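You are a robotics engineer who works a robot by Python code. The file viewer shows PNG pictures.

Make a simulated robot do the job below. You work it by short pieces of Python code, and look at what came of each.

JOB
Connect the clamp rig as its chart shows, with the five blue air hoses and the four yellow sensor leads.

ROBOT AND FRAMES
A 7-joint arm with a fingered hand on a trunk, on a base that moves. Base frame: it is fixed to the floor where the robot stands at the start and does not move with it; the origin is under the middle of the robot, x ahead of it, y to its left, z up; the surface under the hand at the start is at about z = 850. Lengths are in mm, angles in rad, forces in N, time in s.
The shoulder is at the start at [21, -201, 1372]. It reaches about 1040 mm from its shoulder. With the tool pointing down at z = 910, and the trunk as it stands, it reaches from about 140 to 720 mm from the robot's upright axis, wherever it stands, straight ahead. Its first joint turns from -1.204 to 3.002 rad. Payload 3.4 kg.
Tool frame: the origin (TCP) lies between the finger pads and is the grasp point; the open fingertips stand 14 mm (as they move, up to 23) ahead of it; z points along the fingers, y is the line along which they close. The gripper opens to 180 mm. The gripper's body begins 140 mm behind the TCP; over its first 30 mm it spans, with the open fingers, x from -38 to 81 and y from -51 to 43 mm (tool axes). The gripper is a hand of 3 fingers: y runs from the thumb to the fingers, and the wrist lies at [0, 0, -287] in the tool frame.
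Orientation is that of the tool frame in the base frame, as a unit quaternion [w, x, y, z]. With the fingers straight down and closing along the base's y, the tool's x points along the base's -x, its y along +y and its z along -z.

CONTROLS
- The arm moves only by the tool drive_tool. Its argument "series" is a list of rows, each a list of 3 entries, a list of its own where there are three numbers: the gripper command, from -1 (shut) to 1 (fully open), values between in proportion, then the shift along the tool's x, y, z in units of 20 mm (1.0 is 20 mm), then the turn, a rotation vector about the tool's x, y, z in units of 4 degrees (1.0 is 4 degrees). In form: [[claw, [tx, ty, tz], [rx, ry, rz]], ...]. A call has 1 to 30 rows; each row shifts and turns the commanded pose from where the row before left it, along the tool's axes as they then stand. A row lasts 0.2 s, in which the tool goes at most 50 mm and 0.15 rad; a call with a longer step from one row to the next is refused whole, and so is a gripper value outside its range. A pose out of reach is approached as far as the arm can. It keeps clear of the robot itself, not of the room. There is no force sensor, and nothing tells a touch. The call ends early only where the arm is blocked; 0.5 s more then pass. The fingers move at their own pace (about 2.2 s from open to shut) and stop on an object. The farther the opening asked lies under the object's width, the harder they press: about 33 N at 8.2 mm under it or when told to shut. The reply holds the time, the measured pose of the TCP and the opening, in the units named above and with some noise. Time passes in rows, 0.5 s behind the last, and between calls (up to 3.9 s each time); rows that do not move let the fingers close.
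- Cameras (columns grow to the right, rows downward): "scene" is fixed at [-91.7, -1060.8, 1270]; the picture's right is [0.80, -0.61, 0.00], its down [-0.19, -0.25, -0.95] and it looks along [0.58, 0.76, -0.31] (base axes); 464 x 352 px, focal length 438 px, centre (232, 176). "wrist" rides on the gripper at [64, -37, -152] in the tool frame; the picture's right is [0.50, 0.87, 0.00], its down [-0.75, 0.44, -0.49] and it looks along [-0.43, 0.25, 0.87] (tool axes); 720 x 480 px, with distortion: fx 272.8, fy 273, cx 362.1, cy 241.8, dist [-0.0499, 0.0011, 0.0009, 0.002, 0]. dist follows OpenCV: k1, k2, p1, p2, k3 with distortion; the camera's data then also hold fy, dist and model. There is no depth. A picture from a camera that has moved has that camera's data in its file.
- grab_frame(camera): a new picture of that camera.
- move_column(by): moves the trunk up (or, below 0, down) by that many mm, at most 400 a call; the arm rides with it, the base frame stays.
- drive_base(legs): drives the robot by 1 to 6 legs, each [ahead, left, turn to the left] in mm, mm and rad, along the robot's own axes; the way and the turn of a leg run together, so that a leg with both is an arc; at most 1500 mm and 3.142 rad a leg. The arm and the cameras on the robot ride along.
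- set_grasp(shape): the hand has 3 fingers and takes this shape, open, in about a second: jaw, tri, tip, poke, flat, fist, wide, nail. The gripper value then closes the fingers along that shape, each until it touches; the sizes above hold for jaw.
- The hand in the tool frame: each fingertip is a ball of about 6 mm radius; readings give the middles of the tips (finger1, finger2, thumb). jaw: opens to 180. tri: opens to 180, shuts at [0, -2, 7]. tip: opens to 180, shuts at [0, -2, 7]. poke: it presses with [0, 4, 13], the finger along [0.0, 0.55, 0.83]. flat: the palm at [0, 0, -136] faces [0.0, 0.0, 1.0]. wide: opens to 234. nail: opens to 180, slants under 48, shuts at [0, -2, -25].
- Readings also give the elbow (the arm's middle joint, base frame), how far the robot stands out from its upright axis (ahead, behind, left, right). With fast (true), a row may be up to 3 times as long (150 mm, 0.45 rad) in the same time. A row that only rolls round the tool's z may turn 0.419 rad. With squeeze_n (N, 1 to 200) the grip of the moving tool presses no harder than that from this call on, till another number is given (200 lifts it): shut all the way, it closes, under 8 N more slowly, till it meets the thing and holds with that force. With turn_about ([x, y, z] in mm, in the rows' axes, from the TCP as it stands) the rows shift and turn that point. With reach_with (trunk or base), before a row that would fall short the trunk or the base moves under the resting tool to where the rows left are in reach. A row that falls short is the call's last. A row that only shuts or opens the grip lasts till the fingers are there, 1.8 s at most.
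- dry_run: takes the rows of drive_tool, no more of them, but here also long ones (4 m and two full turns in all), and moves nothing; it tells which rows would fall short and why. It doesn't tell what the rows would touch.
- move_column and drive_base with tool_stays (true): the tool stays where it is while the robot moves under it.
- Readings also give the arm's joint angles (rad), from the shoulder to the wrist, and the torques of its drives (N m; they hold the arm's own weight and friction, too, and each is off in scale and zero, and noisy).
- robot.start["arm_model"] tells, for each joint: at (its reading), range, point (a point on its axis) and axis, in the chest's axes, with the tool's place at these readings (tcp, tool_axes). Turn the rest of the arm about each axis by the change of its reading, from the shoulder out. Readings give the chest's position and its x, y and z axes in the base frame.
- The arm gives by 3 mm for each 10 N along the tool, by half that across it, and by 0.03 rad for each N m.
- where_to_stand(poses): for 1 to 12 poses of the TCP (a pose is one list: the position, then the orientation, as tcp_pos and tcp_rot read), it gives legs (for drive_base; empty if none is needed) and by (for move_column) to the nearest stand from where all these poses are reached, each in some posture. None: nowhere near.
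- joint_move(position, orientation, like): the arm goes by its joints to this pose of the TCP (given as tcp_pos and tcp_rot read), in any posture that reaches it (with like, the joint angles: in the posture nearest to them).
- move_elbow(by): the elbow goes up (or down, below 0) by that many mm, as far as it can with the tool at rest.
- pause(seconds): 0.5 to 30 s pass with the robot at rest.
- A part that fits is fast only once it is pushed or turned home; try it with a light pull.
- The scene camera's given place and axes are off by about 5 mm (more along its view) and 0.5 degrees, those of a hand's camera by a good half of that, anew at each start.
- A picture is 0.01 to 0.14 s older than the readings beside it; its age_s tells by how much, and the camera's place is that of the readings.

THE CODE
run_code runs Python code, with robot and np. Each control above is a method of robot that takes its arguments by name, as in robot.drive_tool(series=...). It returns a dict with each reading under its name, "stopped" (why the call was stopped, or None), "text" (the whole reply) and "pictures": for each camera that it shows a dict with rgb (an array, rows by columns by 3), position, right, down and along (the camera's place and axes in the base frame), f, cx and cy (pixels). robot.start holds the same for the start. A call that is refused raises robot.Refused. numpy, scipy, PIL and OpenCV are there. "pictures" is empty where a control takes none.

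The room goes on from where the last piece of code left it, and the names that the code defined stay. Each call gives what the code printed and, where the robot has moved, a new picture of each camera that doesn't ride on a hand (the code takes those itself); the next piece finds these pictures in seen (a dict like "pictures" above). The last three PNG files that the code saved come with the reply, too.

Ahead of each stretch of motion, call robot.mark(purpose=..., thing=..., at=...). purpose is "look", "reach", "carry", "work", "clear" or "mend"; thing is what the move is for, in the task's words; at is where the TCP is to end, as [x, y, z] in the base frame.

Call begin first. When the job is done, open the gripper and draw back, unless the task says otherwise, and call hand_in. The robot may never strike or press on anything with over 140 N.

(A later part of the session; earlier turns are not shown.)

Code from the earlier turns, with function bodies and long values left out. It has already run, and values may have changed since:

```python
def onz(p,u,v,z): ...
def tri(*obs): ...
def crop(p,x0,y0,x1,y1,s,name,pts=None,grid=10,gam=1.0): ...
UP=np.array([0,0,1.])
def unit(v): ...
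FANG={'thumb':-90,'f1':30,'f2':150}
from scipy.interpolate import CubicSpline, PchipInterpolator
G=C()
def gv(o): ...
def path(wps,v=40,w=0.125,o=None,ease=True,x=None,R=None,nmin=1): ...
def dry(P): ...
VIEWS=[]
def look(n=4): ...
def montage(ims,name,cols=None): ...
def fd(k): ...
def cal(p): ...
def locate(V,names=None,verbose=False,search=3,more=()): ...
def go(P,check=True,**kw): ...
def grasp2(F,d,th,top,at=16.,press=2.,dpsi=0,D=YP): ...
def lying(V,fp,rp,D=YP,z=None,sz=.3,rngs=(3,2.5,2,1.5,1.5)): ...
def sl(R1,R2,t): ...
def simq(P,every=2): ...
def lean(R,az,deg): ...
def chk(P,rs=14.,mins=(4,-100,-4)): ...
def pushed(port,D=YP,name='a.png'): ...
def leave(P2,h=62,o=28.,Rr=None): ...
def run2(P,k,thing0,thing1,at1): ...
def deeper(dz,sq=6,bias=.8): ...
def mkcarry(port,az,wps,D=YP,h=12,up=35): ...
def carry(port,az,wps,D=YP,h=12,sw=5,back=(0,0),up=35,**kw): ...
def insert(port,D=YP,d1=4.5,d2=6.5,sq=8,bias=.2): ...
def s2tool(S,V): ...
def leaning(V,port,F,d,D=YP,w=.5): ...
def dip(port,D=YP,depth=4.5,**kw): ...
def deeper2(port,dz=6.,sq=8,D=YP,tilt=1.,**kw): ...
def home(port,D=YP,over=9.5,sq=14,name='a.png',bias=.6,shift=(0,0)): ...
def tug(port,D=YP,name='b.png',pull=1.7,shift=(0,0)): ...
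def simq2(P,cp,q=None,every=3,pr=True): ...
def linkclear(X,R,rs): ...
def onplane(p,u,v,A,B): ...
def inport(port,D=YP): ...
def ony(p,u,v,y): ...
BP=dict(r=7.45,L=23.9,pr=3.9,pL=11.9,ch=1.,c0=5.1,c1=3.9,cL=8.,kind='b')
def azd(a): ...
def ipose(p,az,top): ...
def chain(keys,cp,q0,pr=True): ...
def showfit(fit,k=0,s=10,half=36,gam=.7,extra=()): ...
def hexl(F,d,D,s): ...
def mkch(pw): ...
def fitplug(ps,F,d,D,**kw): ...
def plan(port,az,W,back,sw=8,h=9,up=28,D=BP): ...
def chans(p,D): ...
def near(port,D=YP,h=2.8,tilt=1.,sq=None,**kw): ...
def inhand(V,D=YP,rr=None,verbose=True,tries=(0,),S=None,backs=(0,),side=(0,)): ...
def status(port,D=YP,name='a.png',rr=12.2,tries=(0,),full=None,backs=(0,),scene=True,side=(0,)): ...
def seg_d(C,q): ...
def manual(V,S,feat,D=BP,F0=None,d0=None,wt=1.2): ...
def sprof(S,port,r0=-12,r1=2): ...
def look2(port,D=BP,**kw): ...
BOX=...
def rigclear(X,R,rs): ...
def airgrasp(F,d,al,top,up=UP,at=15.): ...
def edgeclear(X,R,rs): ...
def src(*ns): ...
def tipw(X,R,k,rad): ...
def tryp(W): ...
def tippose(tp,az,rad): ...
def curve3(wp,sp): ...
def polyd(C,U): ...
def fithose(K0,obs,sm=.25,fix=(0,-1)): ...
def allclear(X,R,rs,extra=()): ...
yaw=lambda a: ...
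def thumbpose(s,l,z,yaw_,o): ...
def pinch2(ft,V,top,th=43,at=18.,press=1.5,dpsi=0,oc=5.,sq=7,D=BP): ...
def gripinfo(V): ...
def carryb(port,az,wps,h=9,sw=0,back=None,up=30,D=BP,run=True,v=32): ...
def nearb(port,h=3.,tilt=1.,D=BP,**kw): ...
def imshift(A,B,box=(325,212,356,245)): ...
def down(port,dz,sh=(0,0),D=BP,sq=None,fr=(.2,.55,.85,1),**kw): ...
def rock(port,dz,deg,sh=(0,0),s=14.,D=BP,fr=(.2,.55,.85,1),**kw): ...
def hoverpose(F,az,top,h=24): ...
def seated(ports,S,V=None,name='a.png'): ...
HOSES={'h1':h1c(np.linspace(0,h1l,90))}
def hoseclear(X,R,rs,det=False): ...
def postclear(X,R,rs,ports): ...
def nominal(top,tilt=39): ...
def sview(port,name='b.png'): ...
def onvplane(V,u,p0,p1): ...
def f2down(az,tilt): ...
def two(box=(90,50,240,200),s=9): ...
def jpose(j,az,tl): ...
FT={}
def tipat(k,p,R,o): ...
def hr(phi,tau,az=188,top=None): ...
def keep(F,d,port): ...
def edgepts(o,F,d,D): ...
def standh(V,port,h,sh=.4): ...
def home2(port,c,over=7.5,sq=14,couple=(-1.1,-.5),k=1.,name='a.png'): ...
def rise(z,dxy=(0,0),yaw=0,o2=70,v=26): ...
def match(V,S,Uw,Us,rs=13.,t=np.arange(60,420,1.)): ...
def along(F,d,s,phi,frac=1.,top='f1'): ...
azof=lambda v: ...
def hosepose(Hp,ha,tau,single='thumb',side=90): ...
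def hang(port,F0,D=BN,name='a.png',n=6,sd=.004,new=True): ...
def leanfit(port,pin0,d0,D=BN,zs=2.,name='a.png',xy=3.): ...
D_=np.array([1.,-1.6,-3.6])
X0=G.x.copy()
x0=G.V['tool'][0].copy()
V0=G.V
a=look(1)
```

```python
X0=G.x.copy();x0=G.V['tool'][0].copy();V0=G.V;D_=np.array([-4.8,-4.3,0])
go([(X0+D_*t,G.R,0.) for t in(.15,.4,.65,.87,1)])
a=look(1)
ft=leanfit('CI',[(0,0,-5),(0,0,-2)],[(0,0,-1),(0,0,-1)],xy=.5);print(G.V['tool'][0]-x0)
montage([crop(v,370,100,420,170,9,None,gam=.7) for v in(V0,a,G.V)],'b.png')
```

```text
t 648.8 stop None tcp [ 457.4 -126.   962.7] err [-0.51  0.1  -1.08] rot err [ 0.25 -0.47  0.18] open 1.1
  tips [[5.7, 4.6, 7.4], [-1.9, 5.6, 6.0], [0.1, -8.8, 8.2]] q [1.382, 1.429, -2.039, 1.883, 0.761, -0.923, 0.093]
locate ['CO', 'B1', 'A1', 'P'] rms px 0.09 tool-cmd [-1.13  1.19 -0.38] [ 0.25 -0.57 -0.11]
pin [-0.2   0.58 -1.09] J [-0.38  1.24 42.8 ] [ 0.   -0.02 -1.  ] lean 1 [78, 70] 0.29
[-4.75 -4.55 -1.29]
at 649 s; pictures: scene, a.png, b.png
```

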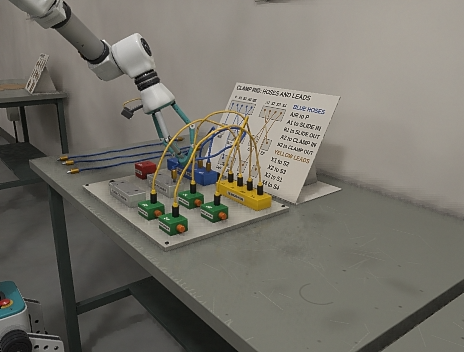

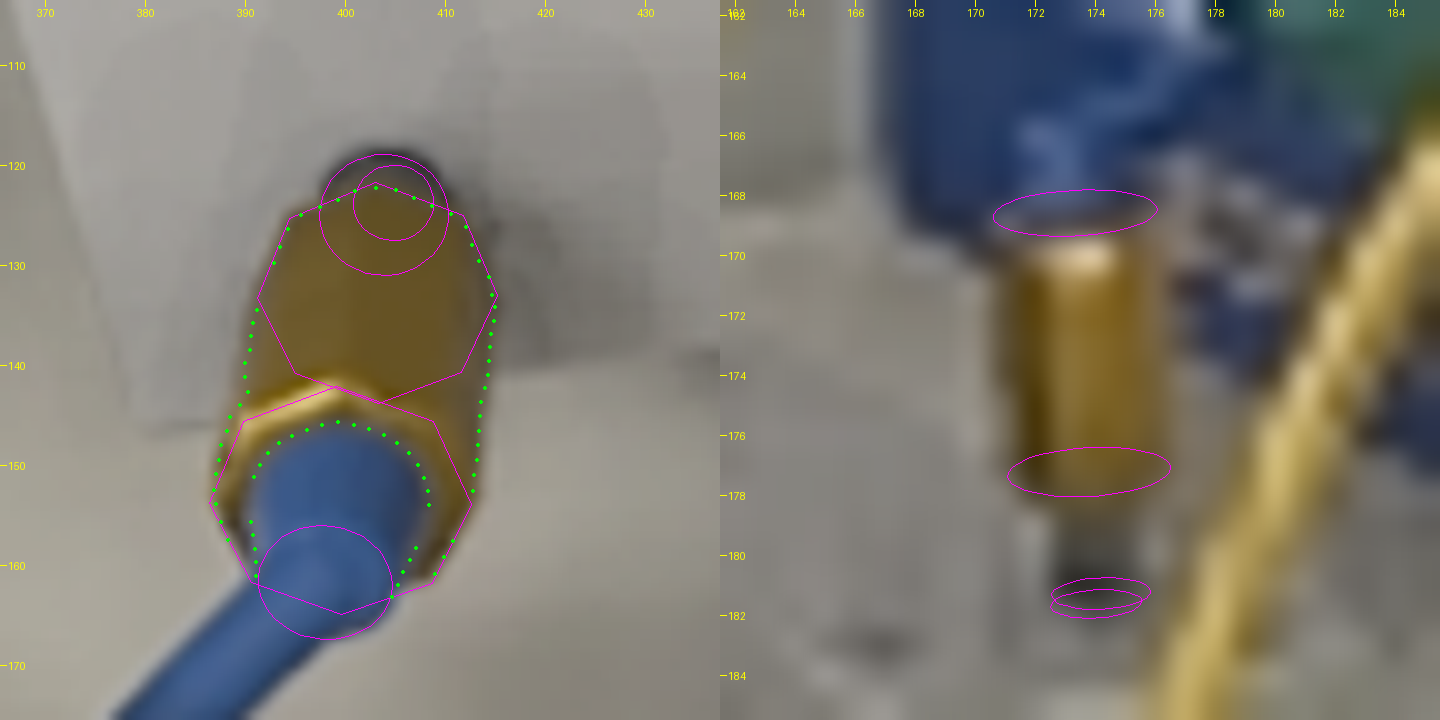

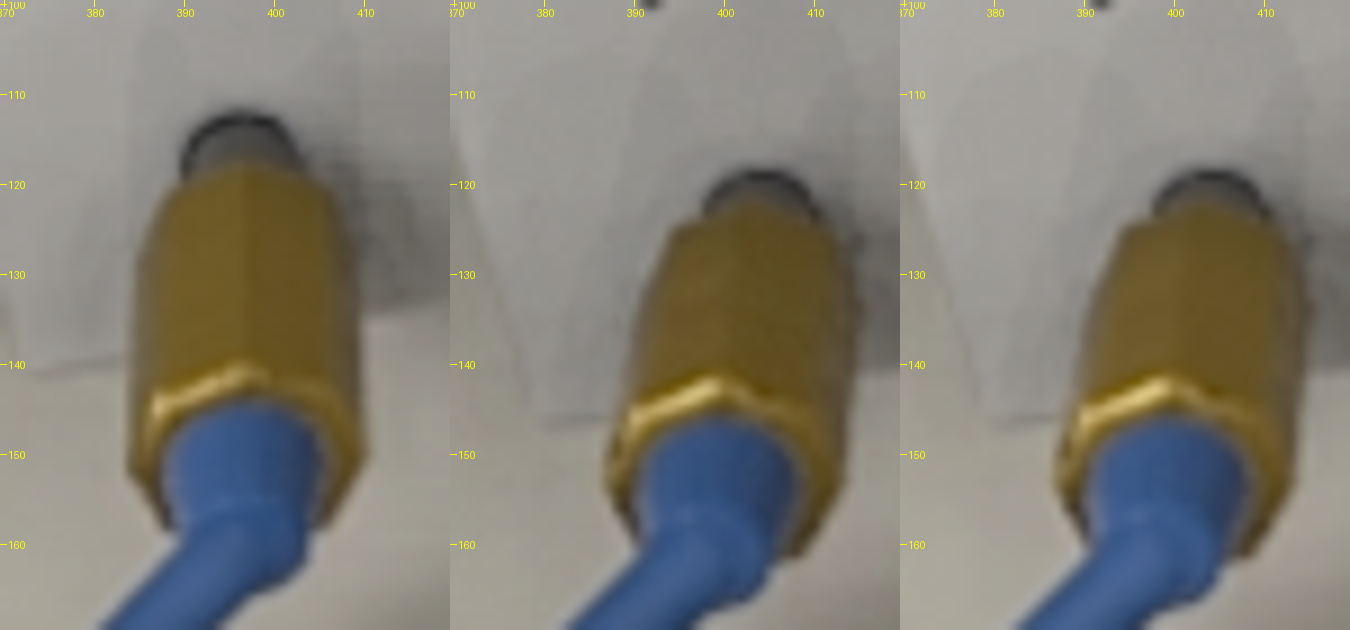

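```python
X0=G.x.copy();x0=G.V['tool'][0].copy();V0=G.V;P=[]
n=14
for i in range(1,n+1):
    t=i/n;a=4*np.pi*t;r=2.6*min(1,4*t,4*(1-t))
    P.append((X0+np.array([r*np.cos(a)+.3*t,r*np.sin(a)-2.2*min(1,2*t),-3*min(1,2*t)]),G.R,0.))
go(P)
ft=leanfit('CI',[(0,0,-5),(0,0,-2)],[(0,0,-1),(0,0,-1)],xy=.5);print(G.V['tool'][0]-x0)
montage([crop(v,375,105,425,175,9,None,gam=.7) for v in(V0,G.V)],'b.png')
```

```text
t 651.9 stop None tcp [ 458.6 -128.9  960.3] err [ 0.39 -0.6  -0.48] rot err [ 0.25 -0.47  0.18] open 1.1
  tips [[5.7, 4.6, 7.4], [-1.9, 5.6, 6.0], [0.1, -8.8, 8.2]] q [1.37, 1.428, -2.033, 1.874, 0.757, -0.915, 0.093]
locate ['CO', 'B1', 'A1', 'P'] rms px 0.06 tool-cmd [-1.92  1.34 -0.71] [ 0.26 -0.66 -0.12]
pin [-0.22  0.64 -1.59] J [-1.82  0.04 42.28] [ 0.04  0.01 -1.  ] lean 2 [78, 75] 0.3
[-0.49 -2.05 -3.33]
at 652 s; pictures: scene, a.png, b.png
```

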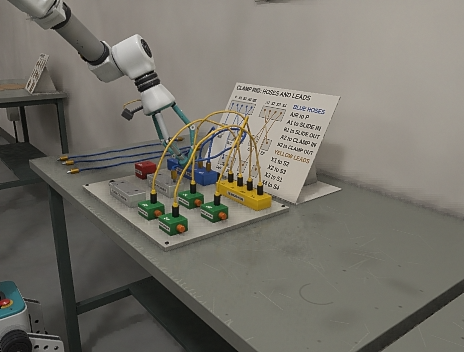

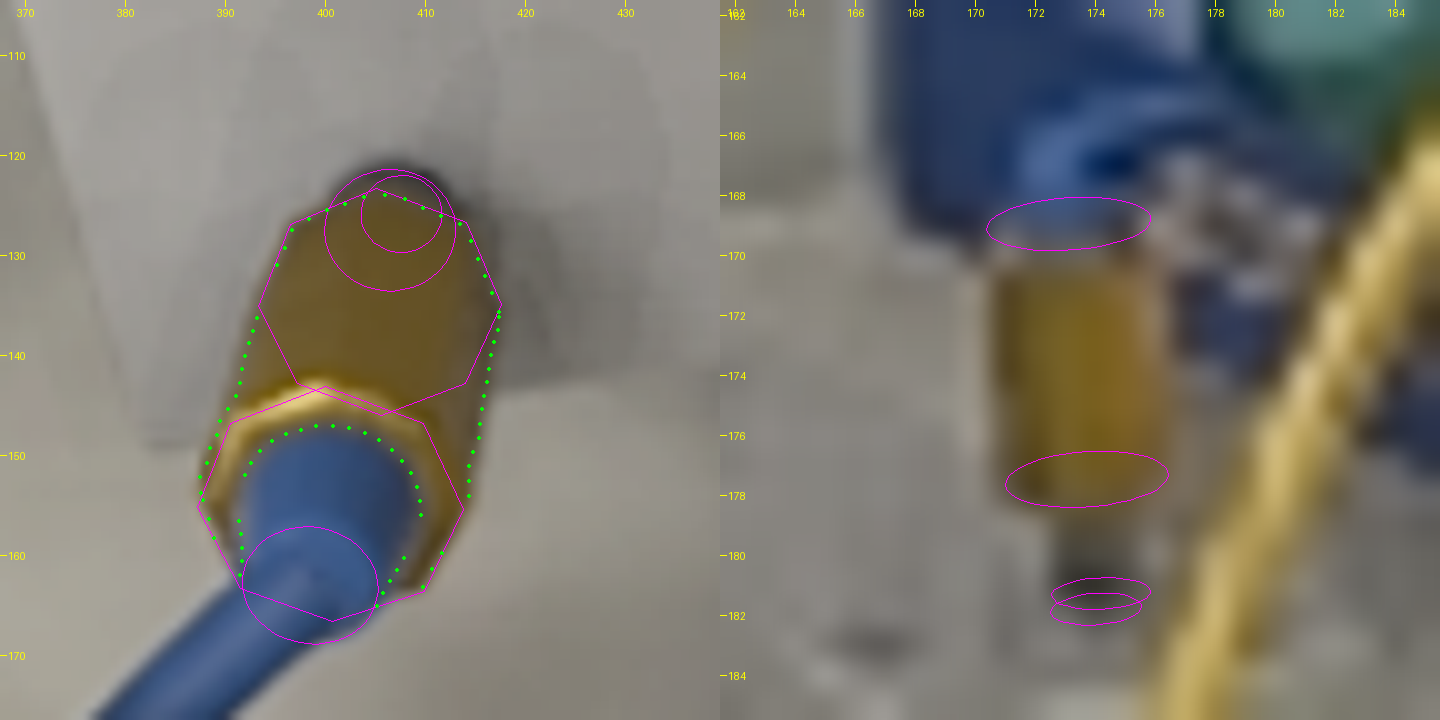

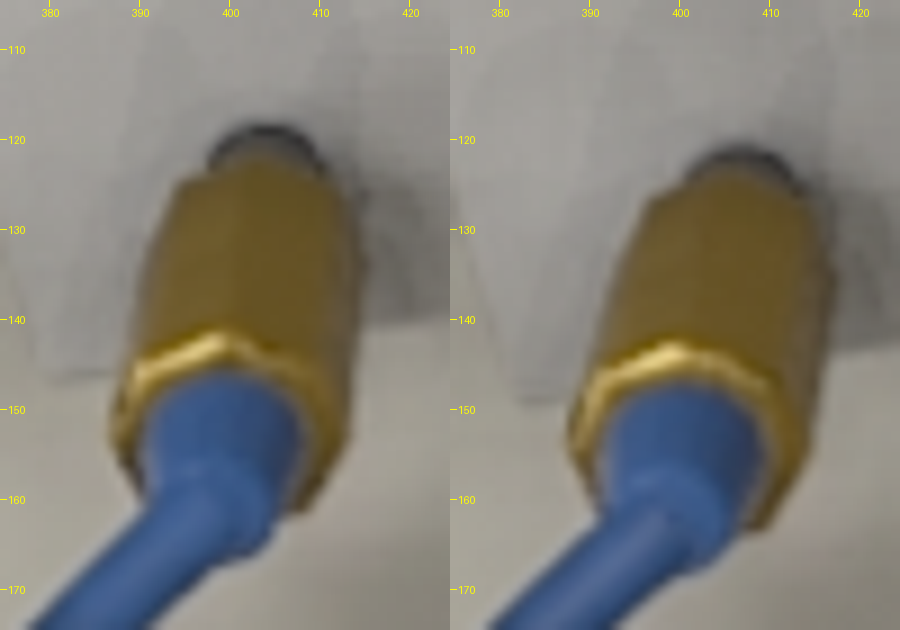

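```python
print(BOX)
for u in[(662,20),(720,13),(639,93),(666,118)]:print(u,onz(cal(VIEWS[-17]) if False else G.V,*u,902.7).round())
Vw=G.V
crop(Vw,0,0,720,480,2,'b.png',grid=50,gam=.8)
for Jx,Jy,az in[(337,69,168),(337,75,175),(330,80,165),(345,80,160)]:
    F=np.array([Jx,Jy,870.])+azd(az)*31.7
    Xg,Rg=grasp2(F,azd(az),43,'f1',18,1.5,0,BP);print((Jx,Jy,az),rigclear(Xg,Rg,19),allclear(Xg,Rg,19).round(),postclear(Xg,Rg,19,['A2','B2']))
    Q_=path([(G.x+[-60,100,30],sl(G.R,Rg,.4)),(Xg+UP*24,Rg),(Xg,Rg)],o=24);simq(Q_,100)
```

```text
[(array([429.5, -59.5, 880. ]), array([24.5, 60.5, 17. ])), (array([559,  10, 880]), array([ 31, 102,  17])), (array([319.5, -61. , 880. ]), array([24.5, 60.5, 17. ])), (array([ 437. , -115.5,  857. ]), array([173. , 240.5,   6. ])), (array([445.5,  82.4, 880. ]), array([26., 26., 17.]))]
(662, 20) [399.  22. 903.]
(720, 13) [399.  45. 903.]
(639, 93) [432.  23. 903.]
(666, 118) [448.  41. 903.]
(337, 69, 168) [13.8 79.3 18.5 -2.9  7.9] [147.  14.  79.  19. 119. 191.  -3. 164.] [95, 118]
0 [ 1.38  1.43 -2.    1.87  0.86 -0.93 -0.03] 0.0 0.0 [  60. -119. 1408.] [ 374.  -42. 1232.]
14 [ 1.14  0.78 -1.83  1.12  1.95 -1.65 -1.62] 0.0 0.0 [ 245.   10. 1307.] [ 529.   28. 1074.]
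(337, 75, 175) [15.7 77.8 28.4 -2.9 14.9] [143.  16.  78.  28. 117. 207.  -3. 193.] [105, 132]
0 [ 1.38  1.43 -2.01  1.87  0.86 -0.93 -0.03] 0.0 0.0 [  61. -119. 1408.] [ 374.  -42. 1232.]
15 [ 1.16  0.76 -1.85  1.16  1.9  -1.66 -1.65] 0.0 0.0 [ 251.   16. 1308.] [ 533.   58. 1074.]
(330, 80, 165) [25.  84.6 22.  -2.9 12.8] [155.  25.  85.  22. 125. 197.  -3. 167.] [101, 123]
0 [ 1.38  1.43 -2.    1.87  0.86 -0.93 -0.03] 0.0 0.0 [  60. -119. 1408.] [ 374.  -42. 1232.]
14 [ 1.14  0.81 -1.82  1.17  1.98 -1.63 -1.56] 0.0 0.0 [ 238.    2. 1309.] [ 520.   29. 1074.]
(345, 80, 160) [16.4 77.2 26.2 -2.9 -0. ] [147.  16.  77.  26. 118. 185.  -3. 150.] [90, 111]
0 [ 1.38  1.43 -2.    1.87  0.86 -0.93 -0.03] 0.0 0.0 [  60. -119. 1408.] [ 373.  -43. 1232.]
14 [ 1.13  0.79 -1.79  1.07  2.02 -1.64 -1.55] 0.0 0.0 [ 243.    9. 1305.] [ 530.   13. 1074.]
at 652 s; pictures: b.png
```

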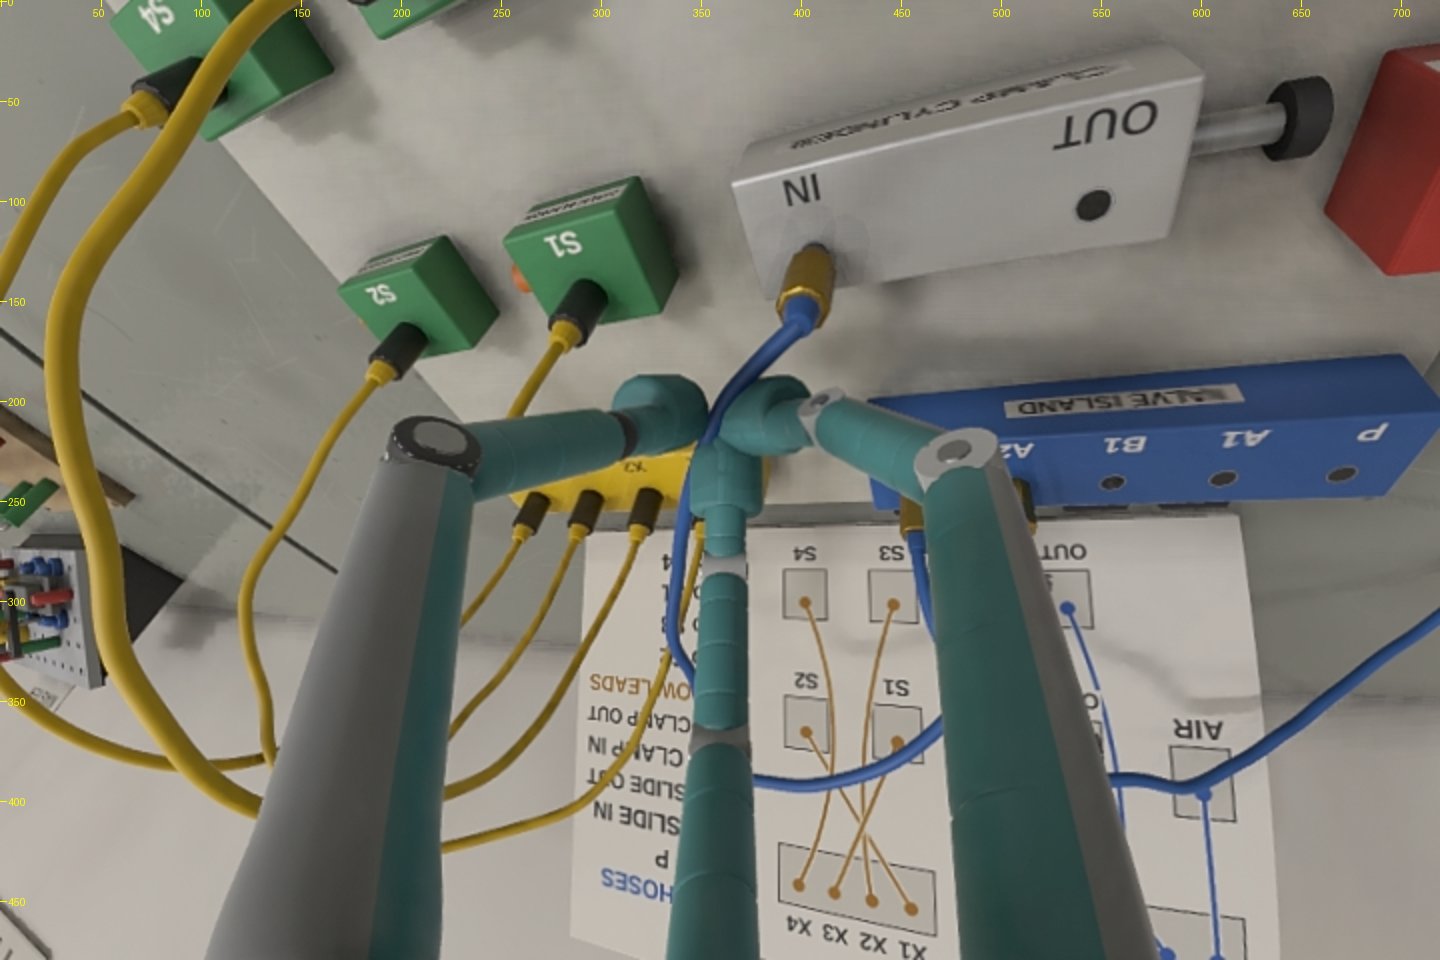

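```python
Rl=hosepose(np.zeros(3),165,10)[1]
def tcpJ(J,hang=True):return np.array(J,float)-azd(156)*(37 if hang else 40)+UP*(20 if hang else 12)-Rl@[0,0,7]
X0=G.x.copy()
P=path([(X0+[0,5,14],G.R),(X0+[-12,28,32],sl(G.R,Rl,.15)),(tcpJ((350,10,958)),sl(G.R,Rl,.7)),(tcpJ((293,78,930)),Rl),(tcpJ((286,84,913)),Rl)],v=22,w=.1,o=0.)
P+=[P[-1]]*2
P+=path([(tcpJ((300,81,904)),Rl),(tcpJ((315,78,891)),Rl),((tcpJ((328,76,876))+tcpJ((328,76,876),False))/2,Rl),(tcpJ((336,75,870),False),Rl)],v=10,o=0.,x=P[-1][0],R=Rl)
for x,R,o in P[::2]:print(x.round(),rigclear(x,R,9))
chk(P,9);simq(P,5)
```

```text
[ 458. -125.  971.] [ 58.3  93.6 118.4  92.2 153.7]
[443. -95. 993.] [ 79.9 113.3 123.8 113.9 146.4]
[422. -61. 991.] [ 78.5 126.1 107.6 112.5 125.2]
[397. -25. 988.] [ 75.8 142.1  89.9 109.2 106.7]
[372.  10. 982.] [ 77.4 159.6  75.8 104.2  93.5]
[344.  44. 971.] [ 89.7 175.4  69.4  93.3  89.7]
[322.  66. 950.] [103.4 183.5  67.5  72.7  92.9]
[319.  69. 940.] [103.6 182.7  62.5  62.2  89.6]
[323.  68. 938.] [ 99.5 178.2  60.2  59.9  85.1]
[338.  65. 927.] [ 84.  160.4  50.4  49.4  66.7]
[351.  63. 914.] [ 69.2 144.   39.5  36.5  48.6]
[362.  61. 899.] [ 56.  129.7  28.3  21.4  30.9]
[371.  59. 889.] [ 45.6 118.6  25.   11.2  17.3]
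rows 25 min clearance chart/rig/table [200.86 -22.75  23.75] [ 0 24 24]
every row is in reach
0 [ 1.37  1.43 -2.01  1.87  0.8  -0.94  0.05] 0.0 0.0 [  60. -119. 1407.] [ 372.  -39. 1232.]
5 [ 1.35  1.52 -1.92  2.11  0.89 -1.03 -0.19] 0.0 0.0 [  29. -125. 1415.] [ 336.    6. 1263.]
10 [ 1.25  1.54 -1.92  2.31  0.86 -1.05 -0.25] 0.0 0.0 [  19. -126. 1413.] [ 289.   64. 1252.]
15 [ 1.13  1.51 -1.91  2.32  0.76 -1.01 -0.21] 0.0 0.0 [  27. -124. 1403.] [ 270.   82. 1223.]
20 [ 1.08  1.42 -1.86  2.19  0.79 -0.97 -0.24] 0.0 0.0 [  55. -118. 1387.] [ 303.   75. 1197.]
24 [ 1.03  1.35 -1.83  2.09  0.8  -0.93 -0.25] 0.0 0.0 [  75. -111. 1371.] [ 323.   72. 1172.]
at 652 s; pictures: scene
```

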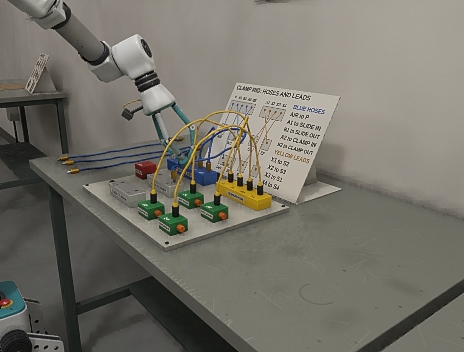

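```python
robot.mark(purpose='mend',thing='first blue air hose: lay its plug on the plate to grip the plug itself',at=P[-1][0].tolist())
go(P)
V,S=two((100,90,260,210),8)
```

```text
t 657.4 stop None tcp [371.2  60.7 887.3] err [-0.17  1.65 -1.59] rot err [ 0.28 -0.8   0.04] open 1.0
  tips [[5.7, 4.6, 7.4], [-1.9, 5.6, 6.0], [0.1, -8.8, 8.2]] q [1.265, 1.335, -2.11, 2.108, 0.756, -0.883, -0.164]
at 657 s; pictures: scene, a.png, b.png
```

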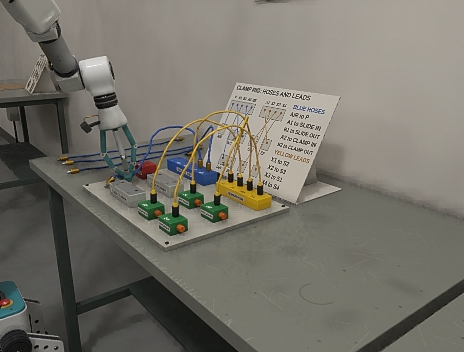

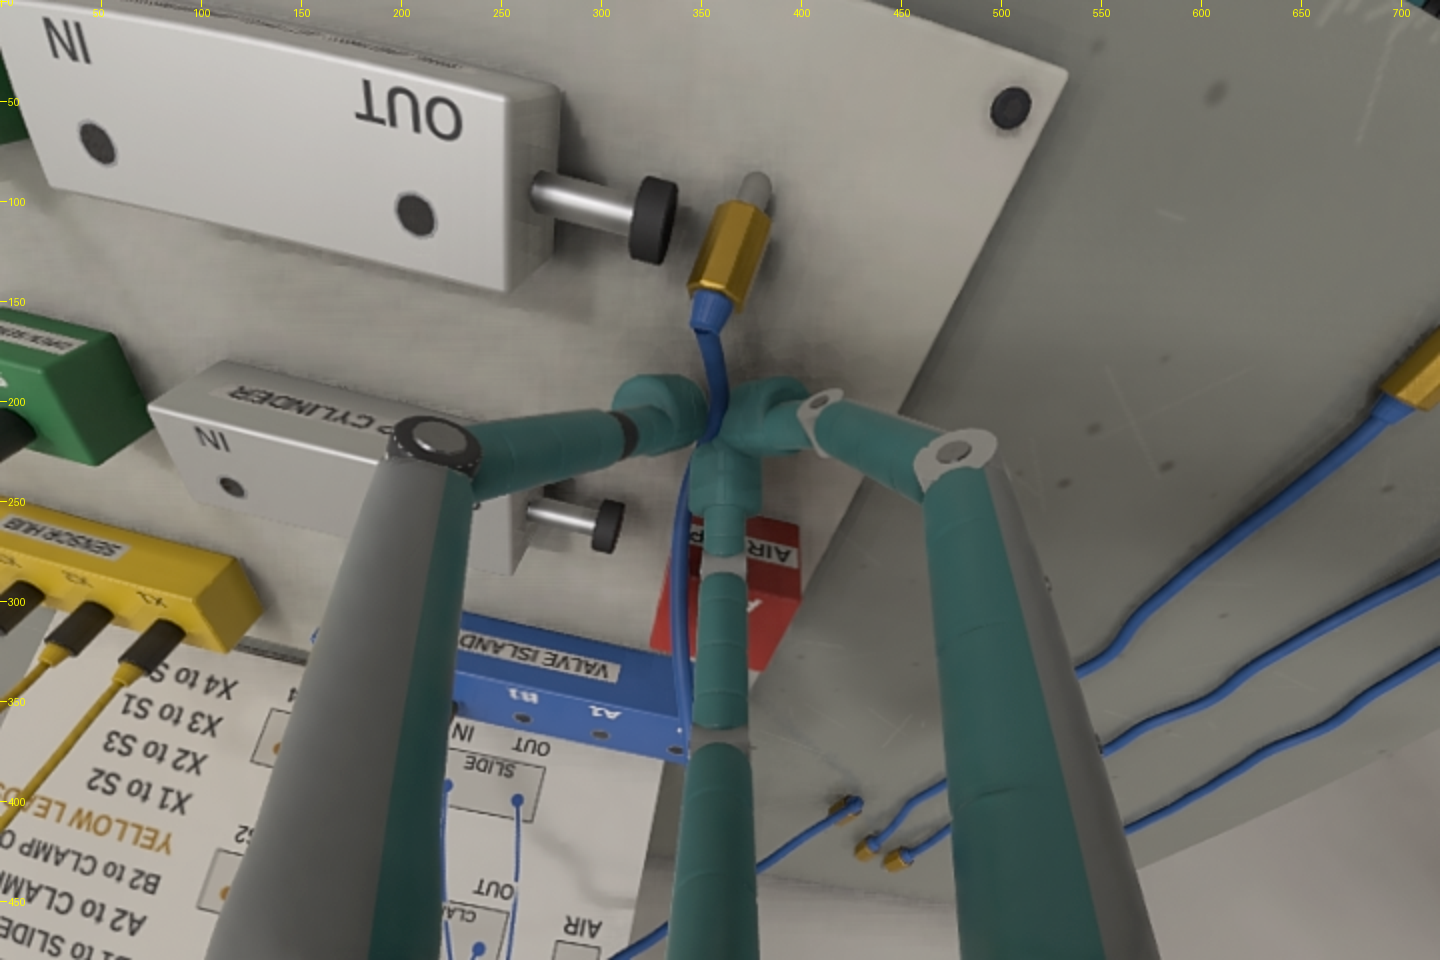

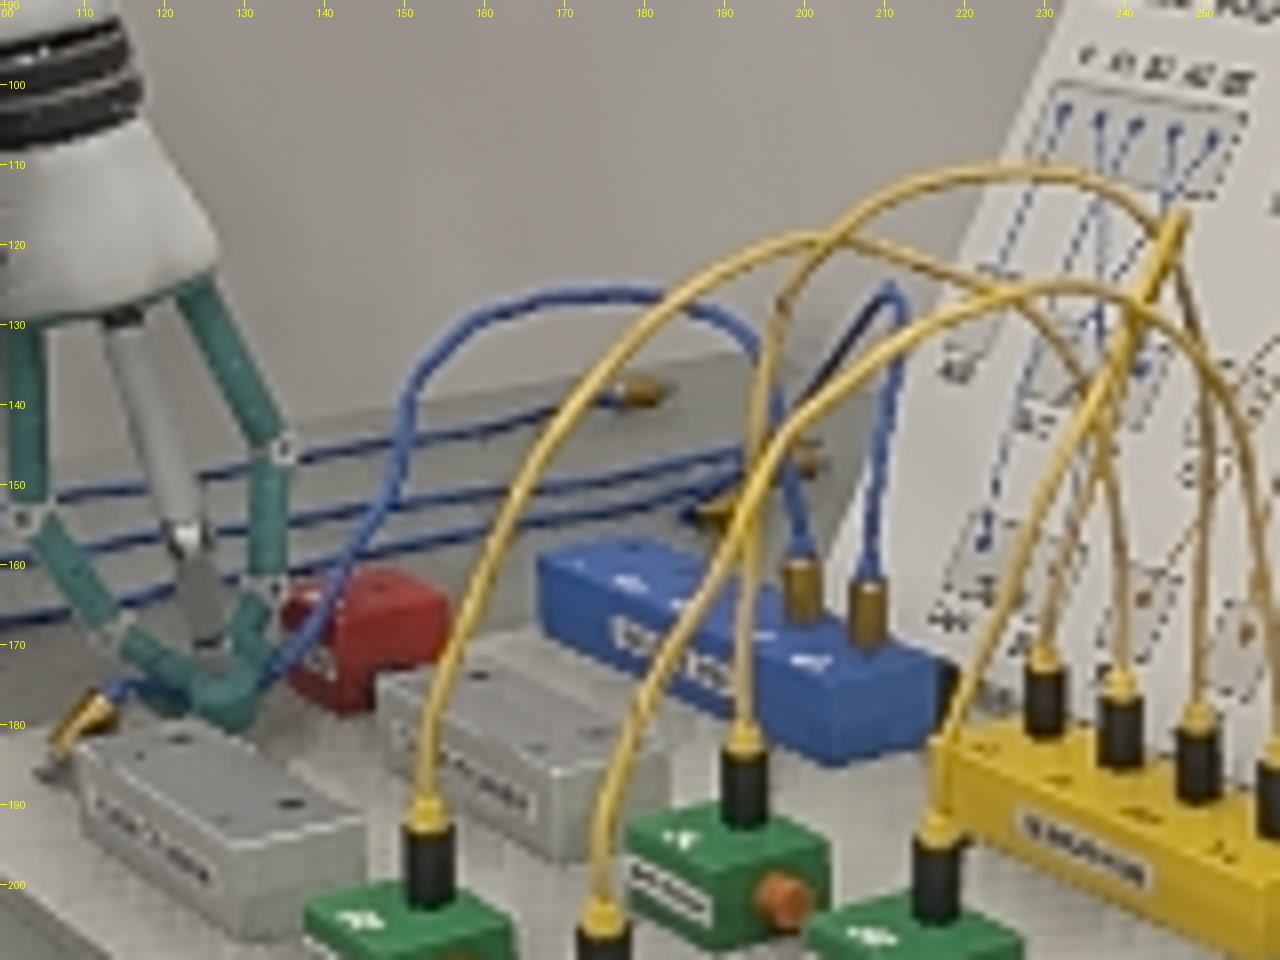

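```python
V=locate(V);G.V=V
p1,e1=tri((V,378,89),(S,105,186.5));p2,e2=tri((V,353,164),(S,113.7,175.8));print(p1,e1,p2,e2,np.linalg.norm(p1-p2))
d0=unit(p1-p2);ft=fitplug([V,S],p1-d0*11,d0,BP,rngs=(3,2.5,2,1.5));print(ft['F'],ft['d'],azof(ft['d']),'J',ft['F']-ft['d']*31.7,ft['n'],ft['rms'])
print('rod end',onz(V,335,110,880),onz(V,324,132,880),onz(V,327,89,880))
match(V,S,[(343,245),(340,270),(339,300),(340,330),(343,360)],[(132,174),(136,171),(140,166),(143,159),(147.5,152),(150,146),(150.5,139),(154,133),(160,128.5),(168,126.5),(177,126),(186,127.5),(192,131),(196,138),(198,148),(199.5,158)],rs=9.)
```

```text
locate ['SI', 'CI', 'B1', 'A1', 'P', 'SO'] rms px 0.09 tool-cmd [-1.9   2.9  -0.23] [ 0.12 -0.82 -0.01]
[301.14  53.27 866.93] [0.99 0.99] [330.24  51.36 893.8 ] [1.52 1.52] 39.653139247792545
[308.99  52.85 873.63] [-0.7   0.08 -0.71] 173.2211473226456 J [331.29  50.2  896.  ] [97, 92] 0.39146251384233755
rod end [312.86  35.45 880.  ] [325.15  32.   880.  ] [304.5   29.76 880.  ]
(343, 245) [([390.0, 58.0, 889.0], 0.7)]
(340, 270) [([405.0, 60.0, 897.0], 6.7)]
(339, 300) [([419.0, 64.0, 911.0], 10.7)]
(340, 330) [([431.0, 70.0, 925.0], 19.1)]
(343, 360) [([446.0, 77.0, 937.0], 31.9)]
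at 657 s; pictures: none, as the robot has not moved
```

```python
X0=G.x.copy();R0=G.R.copy();pp=X0+R0@[0,0,7]
def pz(d,tau):
    R_=lean(R0,185,tau);return pp+np.array(d,float)-R_@[0,0,7],R_
P=path([pz((-12,12,17),0),pz((-20,24,24),0),pz((-19,28,20),0),pz((-4,28,11),3),pz((6,28,3),11),pz((8,28,-1),17)],v=10,w=.08,o=0.)
Xe,Re=P[-1][:2]
P+=[(Xe+UP*1,Re,20.)]
P+=path([(Xe+UP*28,Re)],v=14,o=22.,x=P[-1][0],R=Re)
for x,R,o in P[::2]:print(x.round(),rigclear(x,R,o/2+8))
if dry(P).startswith('every'):
    go(P);V,S=two((90,100,210,210),9)
```

```text
[369.  61. 893.] [ 49.4 122.3  27.8  15.3  22. ]
[360.  71. 906.] [ 65.5 133.8  40.4  28.1  36.9]
[352.  85. 912.] [ 82.2 143.1  55.5  34.5  47. ]
[365.  87. 901.] [ 70.9 128.4  52.4  23.3  30.6]
[376.  87. 892.] [ 62.8 120.9  48.9  13.8  20.4]
[377.  87. 887.] [ 62.  122.5  45.    9.   19.8]
[377.  87. 895.] [ 58.2 117.9  40.3  13.1  15. ]
[377.  87. 915.] [ 63.6 123.4  49.8  33.4  23.6]
t 661.5 stop None tcp [377.8  86.9 913.6] err [ 0.39  0.03 -1.66] rot err [ 0.15 -0.58 -0.28] open 22.3
  tips [[14.6, 9.0, 7.5], [-15.6, 8.8, 6.6], [-0.2, -18.4, 6.3]] q [1.112, 1.422, -2.115, 2.196, 0.141, -0.777, 0.248]
at 661 s; pictures: scene, a.png, b.png
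```

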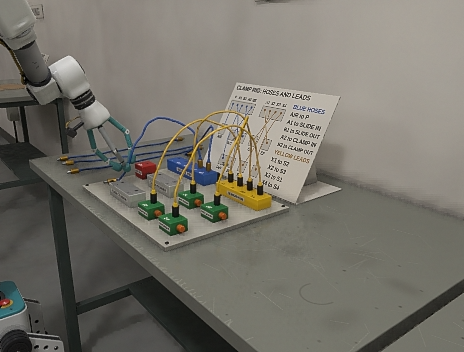

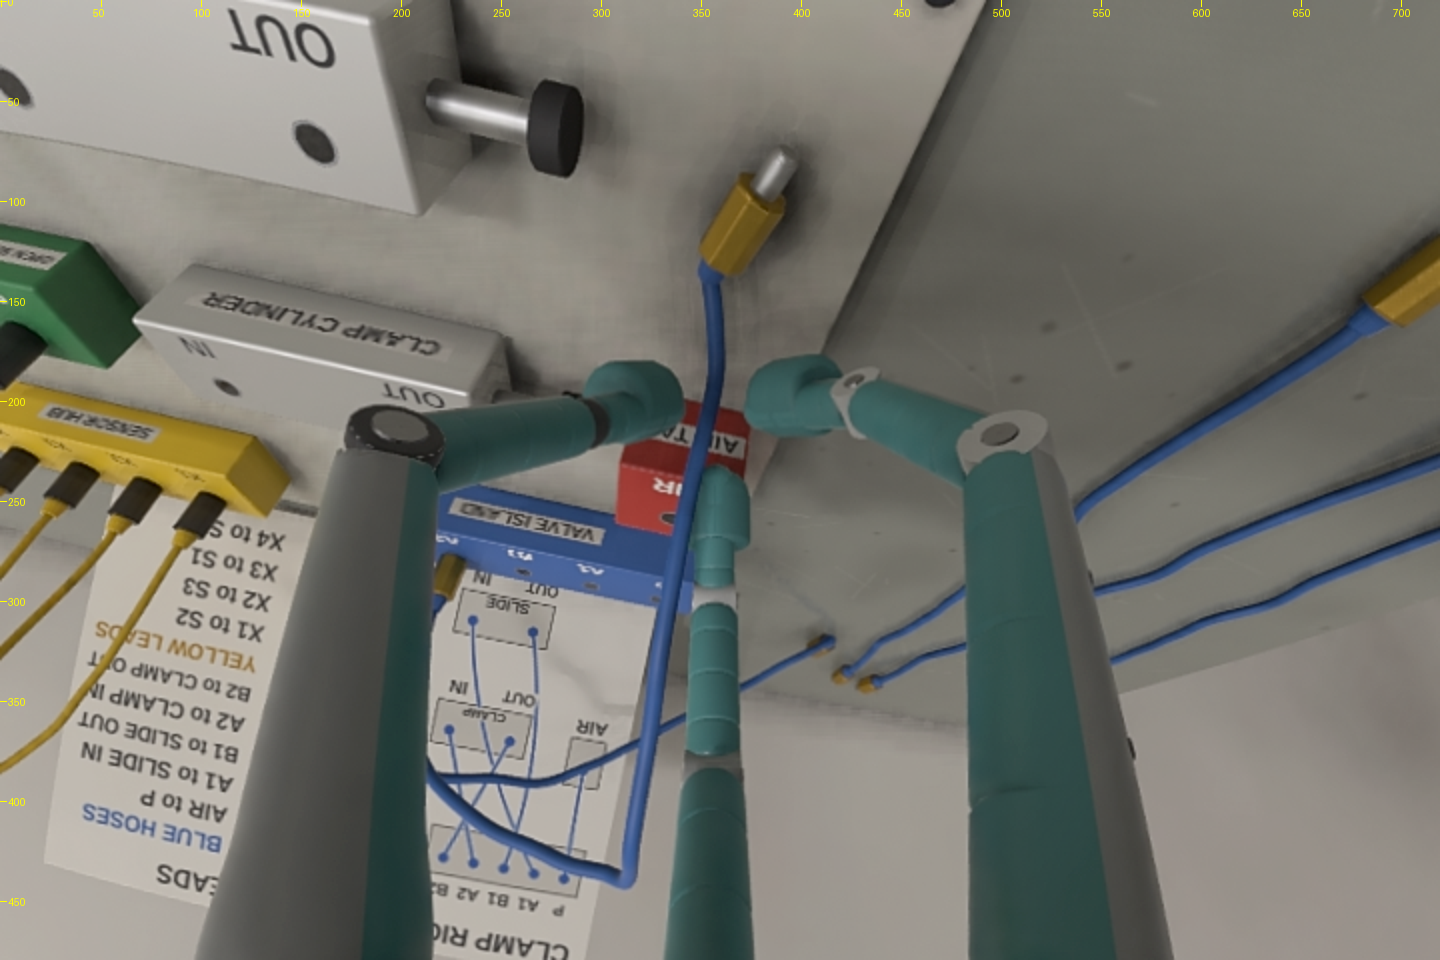

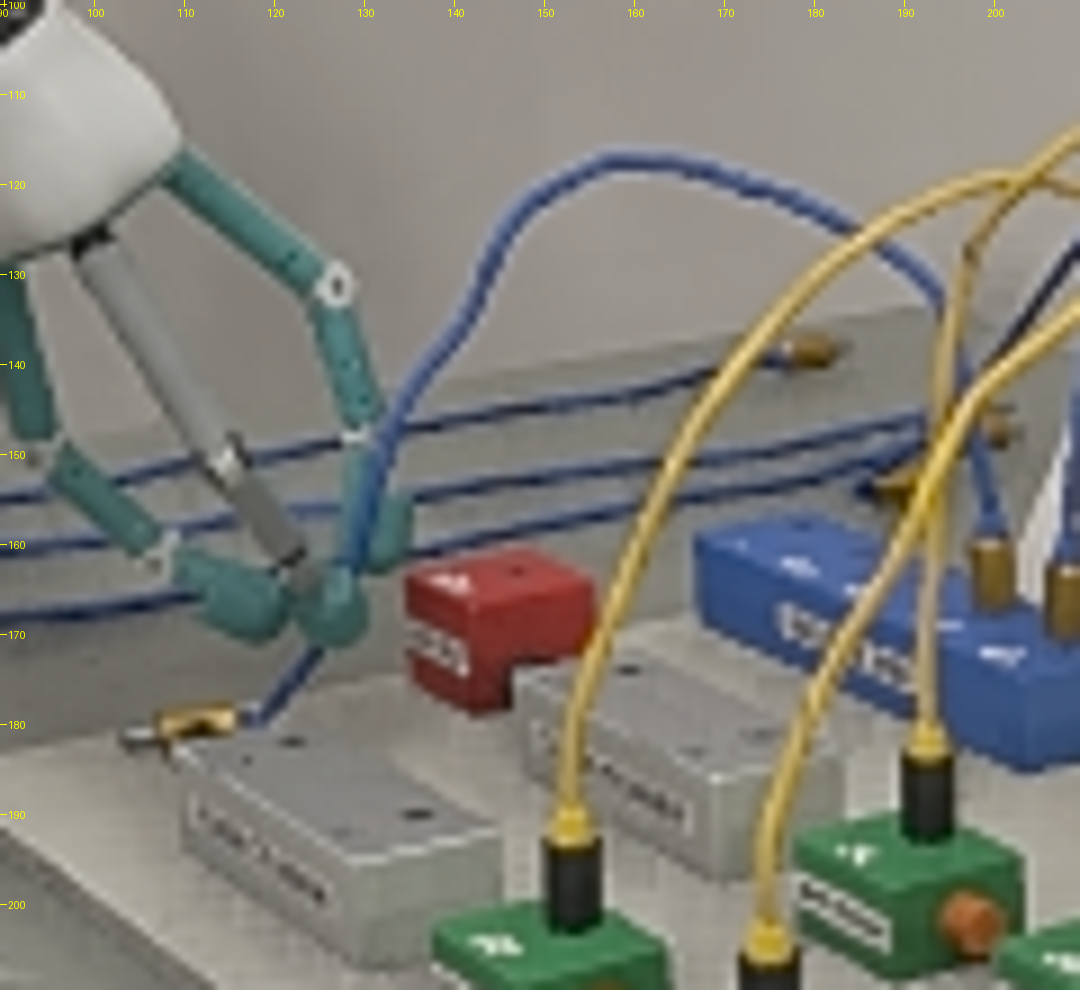

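```python
V=locate(V);G.V=V
ft=lying(V,(380,97),(360,127),BP,z=870.);FT['h1f']=ft;showfit(ft,s=10,half=45).save('a.png')
print('J',ft['F']-ft['d']*31.7)
Us=[(118.5,179.5),(125,171.5),(129,162),(131.5,152),(135,143),(141,135.5),(144,127),(148,121.5),(154,118),(160,117.3),(168,118.5),(178,122),(188,127),(194,133),(197,145),(199.5,158)]
match(V,S,[(356,150),(358,180),(353,210),(347,235),(340,270),(332,310),(326,360),(318,410),(313,440),(285,432),(250,417),(225,398)],Us,rs=17.)
```

```text
locate ['SI', 'CI', 'B1', 'A1', 'SO'] rms px 0.08 tool-cmd [-1.6   1.8  -1.45] [ 0.15 -0.67 -0.2 ]
F [319.94  83.87 870.  ] az 163.9 dz 0.00 sd [0.17 0.05 0.28 0.01 0.01] rms 0.12 [79]
J [350.39  75.06 869.93]
(356, 150) [([356.0, 78.0, 874.0], 28.1)]
(358, 180) [([371.0, 84.0, 884.0], 15.4)]
(353, 210) [([383.0, 86.0, 899.0], 7.6)]
(347, 235) [([391.0, 85.0, 915.0], -1.5)]
(340, 270) [([399.0, 86.0, 936.0], 1.1)]
(332, 310) [([410.0, 87.0, 959.0], 5.9)]
(326, 360) [([435.0, 91.0, 984.0], 28.5), ([628.0, 106.0, 952.0], 215.1)]
(318, 410) [([452.0, 93.0, 1012.0], 49.7), ([561.0, 102.0, 1011.0], 155.5)]
(313, 440) [([484.0, 96.0, 1031.0], 84.0)]
(285, 432) [([455.0, 75.0, 1027.0], 61.4), ([509.0, 75.0, 1030.0], 112.1)]
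(250, 417) [([434.0, 54.0, 1022.0], 57.2), ([525.0, 43.0, 1025.0], 135.7)]
(225, 398) [([421.0, 40.0, 1015.0], 60.6), ([540.0, 16.0, 1015.0], 159.7)]
at 661 s; pictures: a.png
```

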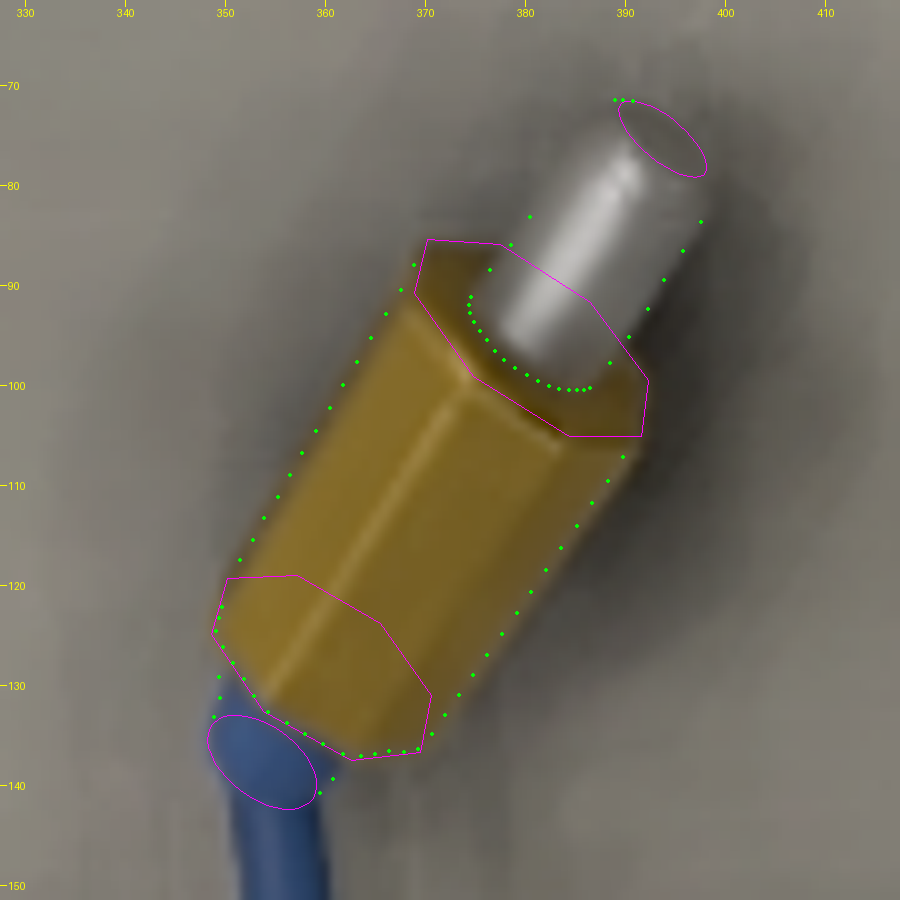

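```python
def dens(Q,st=4):
    Q=np.array(Q,float);s=np.r_[0,np.cumsum(np.linalg.norm(np.diff(Q,axis=0),axis=1))];return PchipInterpolator(s,Q)(np.arange(0,s[-1],st))
HOSES.clear();HOSES['h1']=dens([(350,75,870),(371,84,884),(383,86,899),(391,85,915),(399,86,936),(410,87,959),(435,91,984),(452,93,1012),(484,96,1031),(509,75,1030),(525,43,1025),(540,16,1015),(555,-20,975),(559,-31,930)])
Xg,Rg=grasp2(ft['F'],ft['d'],43,'f1',18,1.5,6,BP);Xh=Xg+UP*26
print(rigclear(Xg,Rg,19))
P=path([(G.x+[-18,3,4],sl(G.R,Rg,.3)),(Xh+[5,1,12],sl(G.R,Rg,.7)),(Xh,Rg)],v=14,w=.125,o=[24,26,26])
for x,R,o in P:print(x.round(),round(azof(R@fd('f2'))),(x-tipat('f2',[0,0,0],R,o)).round(),hoseclear(x,R,o/2+6),rigclear(x,R,o/2+6).min())
chk(P,19);simq(P,4);print(list(FANG))
```

```text
[ 9.8 70.9 32.7 -2.9  3.6]
[375.  88. 916.] 17 [393.  93. 916.] {'h1': [13, -1, 10, 104, 162]} 26.7
[369.  89. 918.] 19 [387.  95. 916.] {'h1': [20, 2, 13, 98, 162]} 31.2
[364.  90. 919.] 22 [382.  97. 916.] {'h1': [26, 5, 17, 91, 161]} 35.5
[360.  90. 919.] 24 [377.  98. 915.] {'h1': [32, 9, 20, 83, 158]} 38.8
[356.  89. 919.] 27 [372.  98. 913.] {'h1': [36, 11, 23, 73, 153]} 40.3
[352.  87. 919.] 30 [367.  97. 912.] {'h1': [40, 11, 26, 62, 147]} 39.5
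[348.  84. 918.] 34 [362.  95. 910.] {'h1': [43, 9, 28, 51, 138]} 38.5
[345.  81. 917.] 37 [357.  94. 908.] {'h1': [45, 7, 29, 39, 128]} 37.3
[342.  80. 916.] 41 [354.  93. 906.] {'h1': [47, 4, 29, 26, 117]} 35.9
[341.  79. 914.] 46 [350.  94. 903.] {'h1': [48, 0, 28, 11, 104]} 33.6
[339.  79. 911.] 51 [346.  94. 899.] {'h1': [47, -7, 25, -3, 91]} 29.9
[338.  79. 906.] 56 [343.  94. 895.] {'h1': [41, -4, 22, -9, 78]} 25.4
[338.  79. 904.] 58 [342.  95. 893.] {'h1': [34, 3, 20, -14, 73]} 22.6
rows 13 min clearance chart/rig/table [146.57 -10.86  35.64] [12 12 12]
every row is in reach
0 [ 1.14  1.43 -2.09  2.2   0.3  -0.75  0.1 ] 0.0 0.0 [  47. -120. 1391.] [ 259.   87. 1179.]
4 [ 1.3   1.35 -1.96  2.08  1.27 -0.95 -0.73] 0.0 0.0 [  87. -111. 1398.] [ 355.   50. 1204.]
8 [ 1.29  1.11 -1.86  1.67  1.79 -1.32 -1.24] 0.0 0.0 [ 171.  -72. 1376.] [ 461.   29. 1173.]
12 [ 1.19  0.78 -1.84  1.15  1.96 -1.69 -1.6 ] 0.0 0.0 [ 253.   11. 1323.] [ 544.   42. 1100.]
['thumb', 'f1', 'f2']
at 661 s; pictures: scene
```

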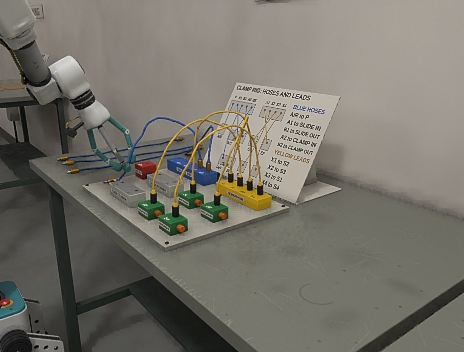

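```python
BOX[4]=(np.array([445.9,83.5,883.]),np.array([24.,27.,20.]))
robot.mark(purpose='reach',thing='first blue air hose: its plug on the plate',at=Xg.tolist())
go(P)
V,S=two((90,100,210,210),9)
```

```text
t 664.6 stop None tcp [338.   80.1 902.1] err [ 0.31  1.32 -2.16] rot err [ 0.23 -0.64 -0.08] open 25.8
  tips [[17.0, 10.8, 7.5], [-17.6, 10.2, 7.7], [0.5, -20.3, 7.5]] q [1.302, 0.768, -2.023, 1.194, 2.066, -1.6, -1.604]
at 665 s; pictures: scene, a.png, b.png
```

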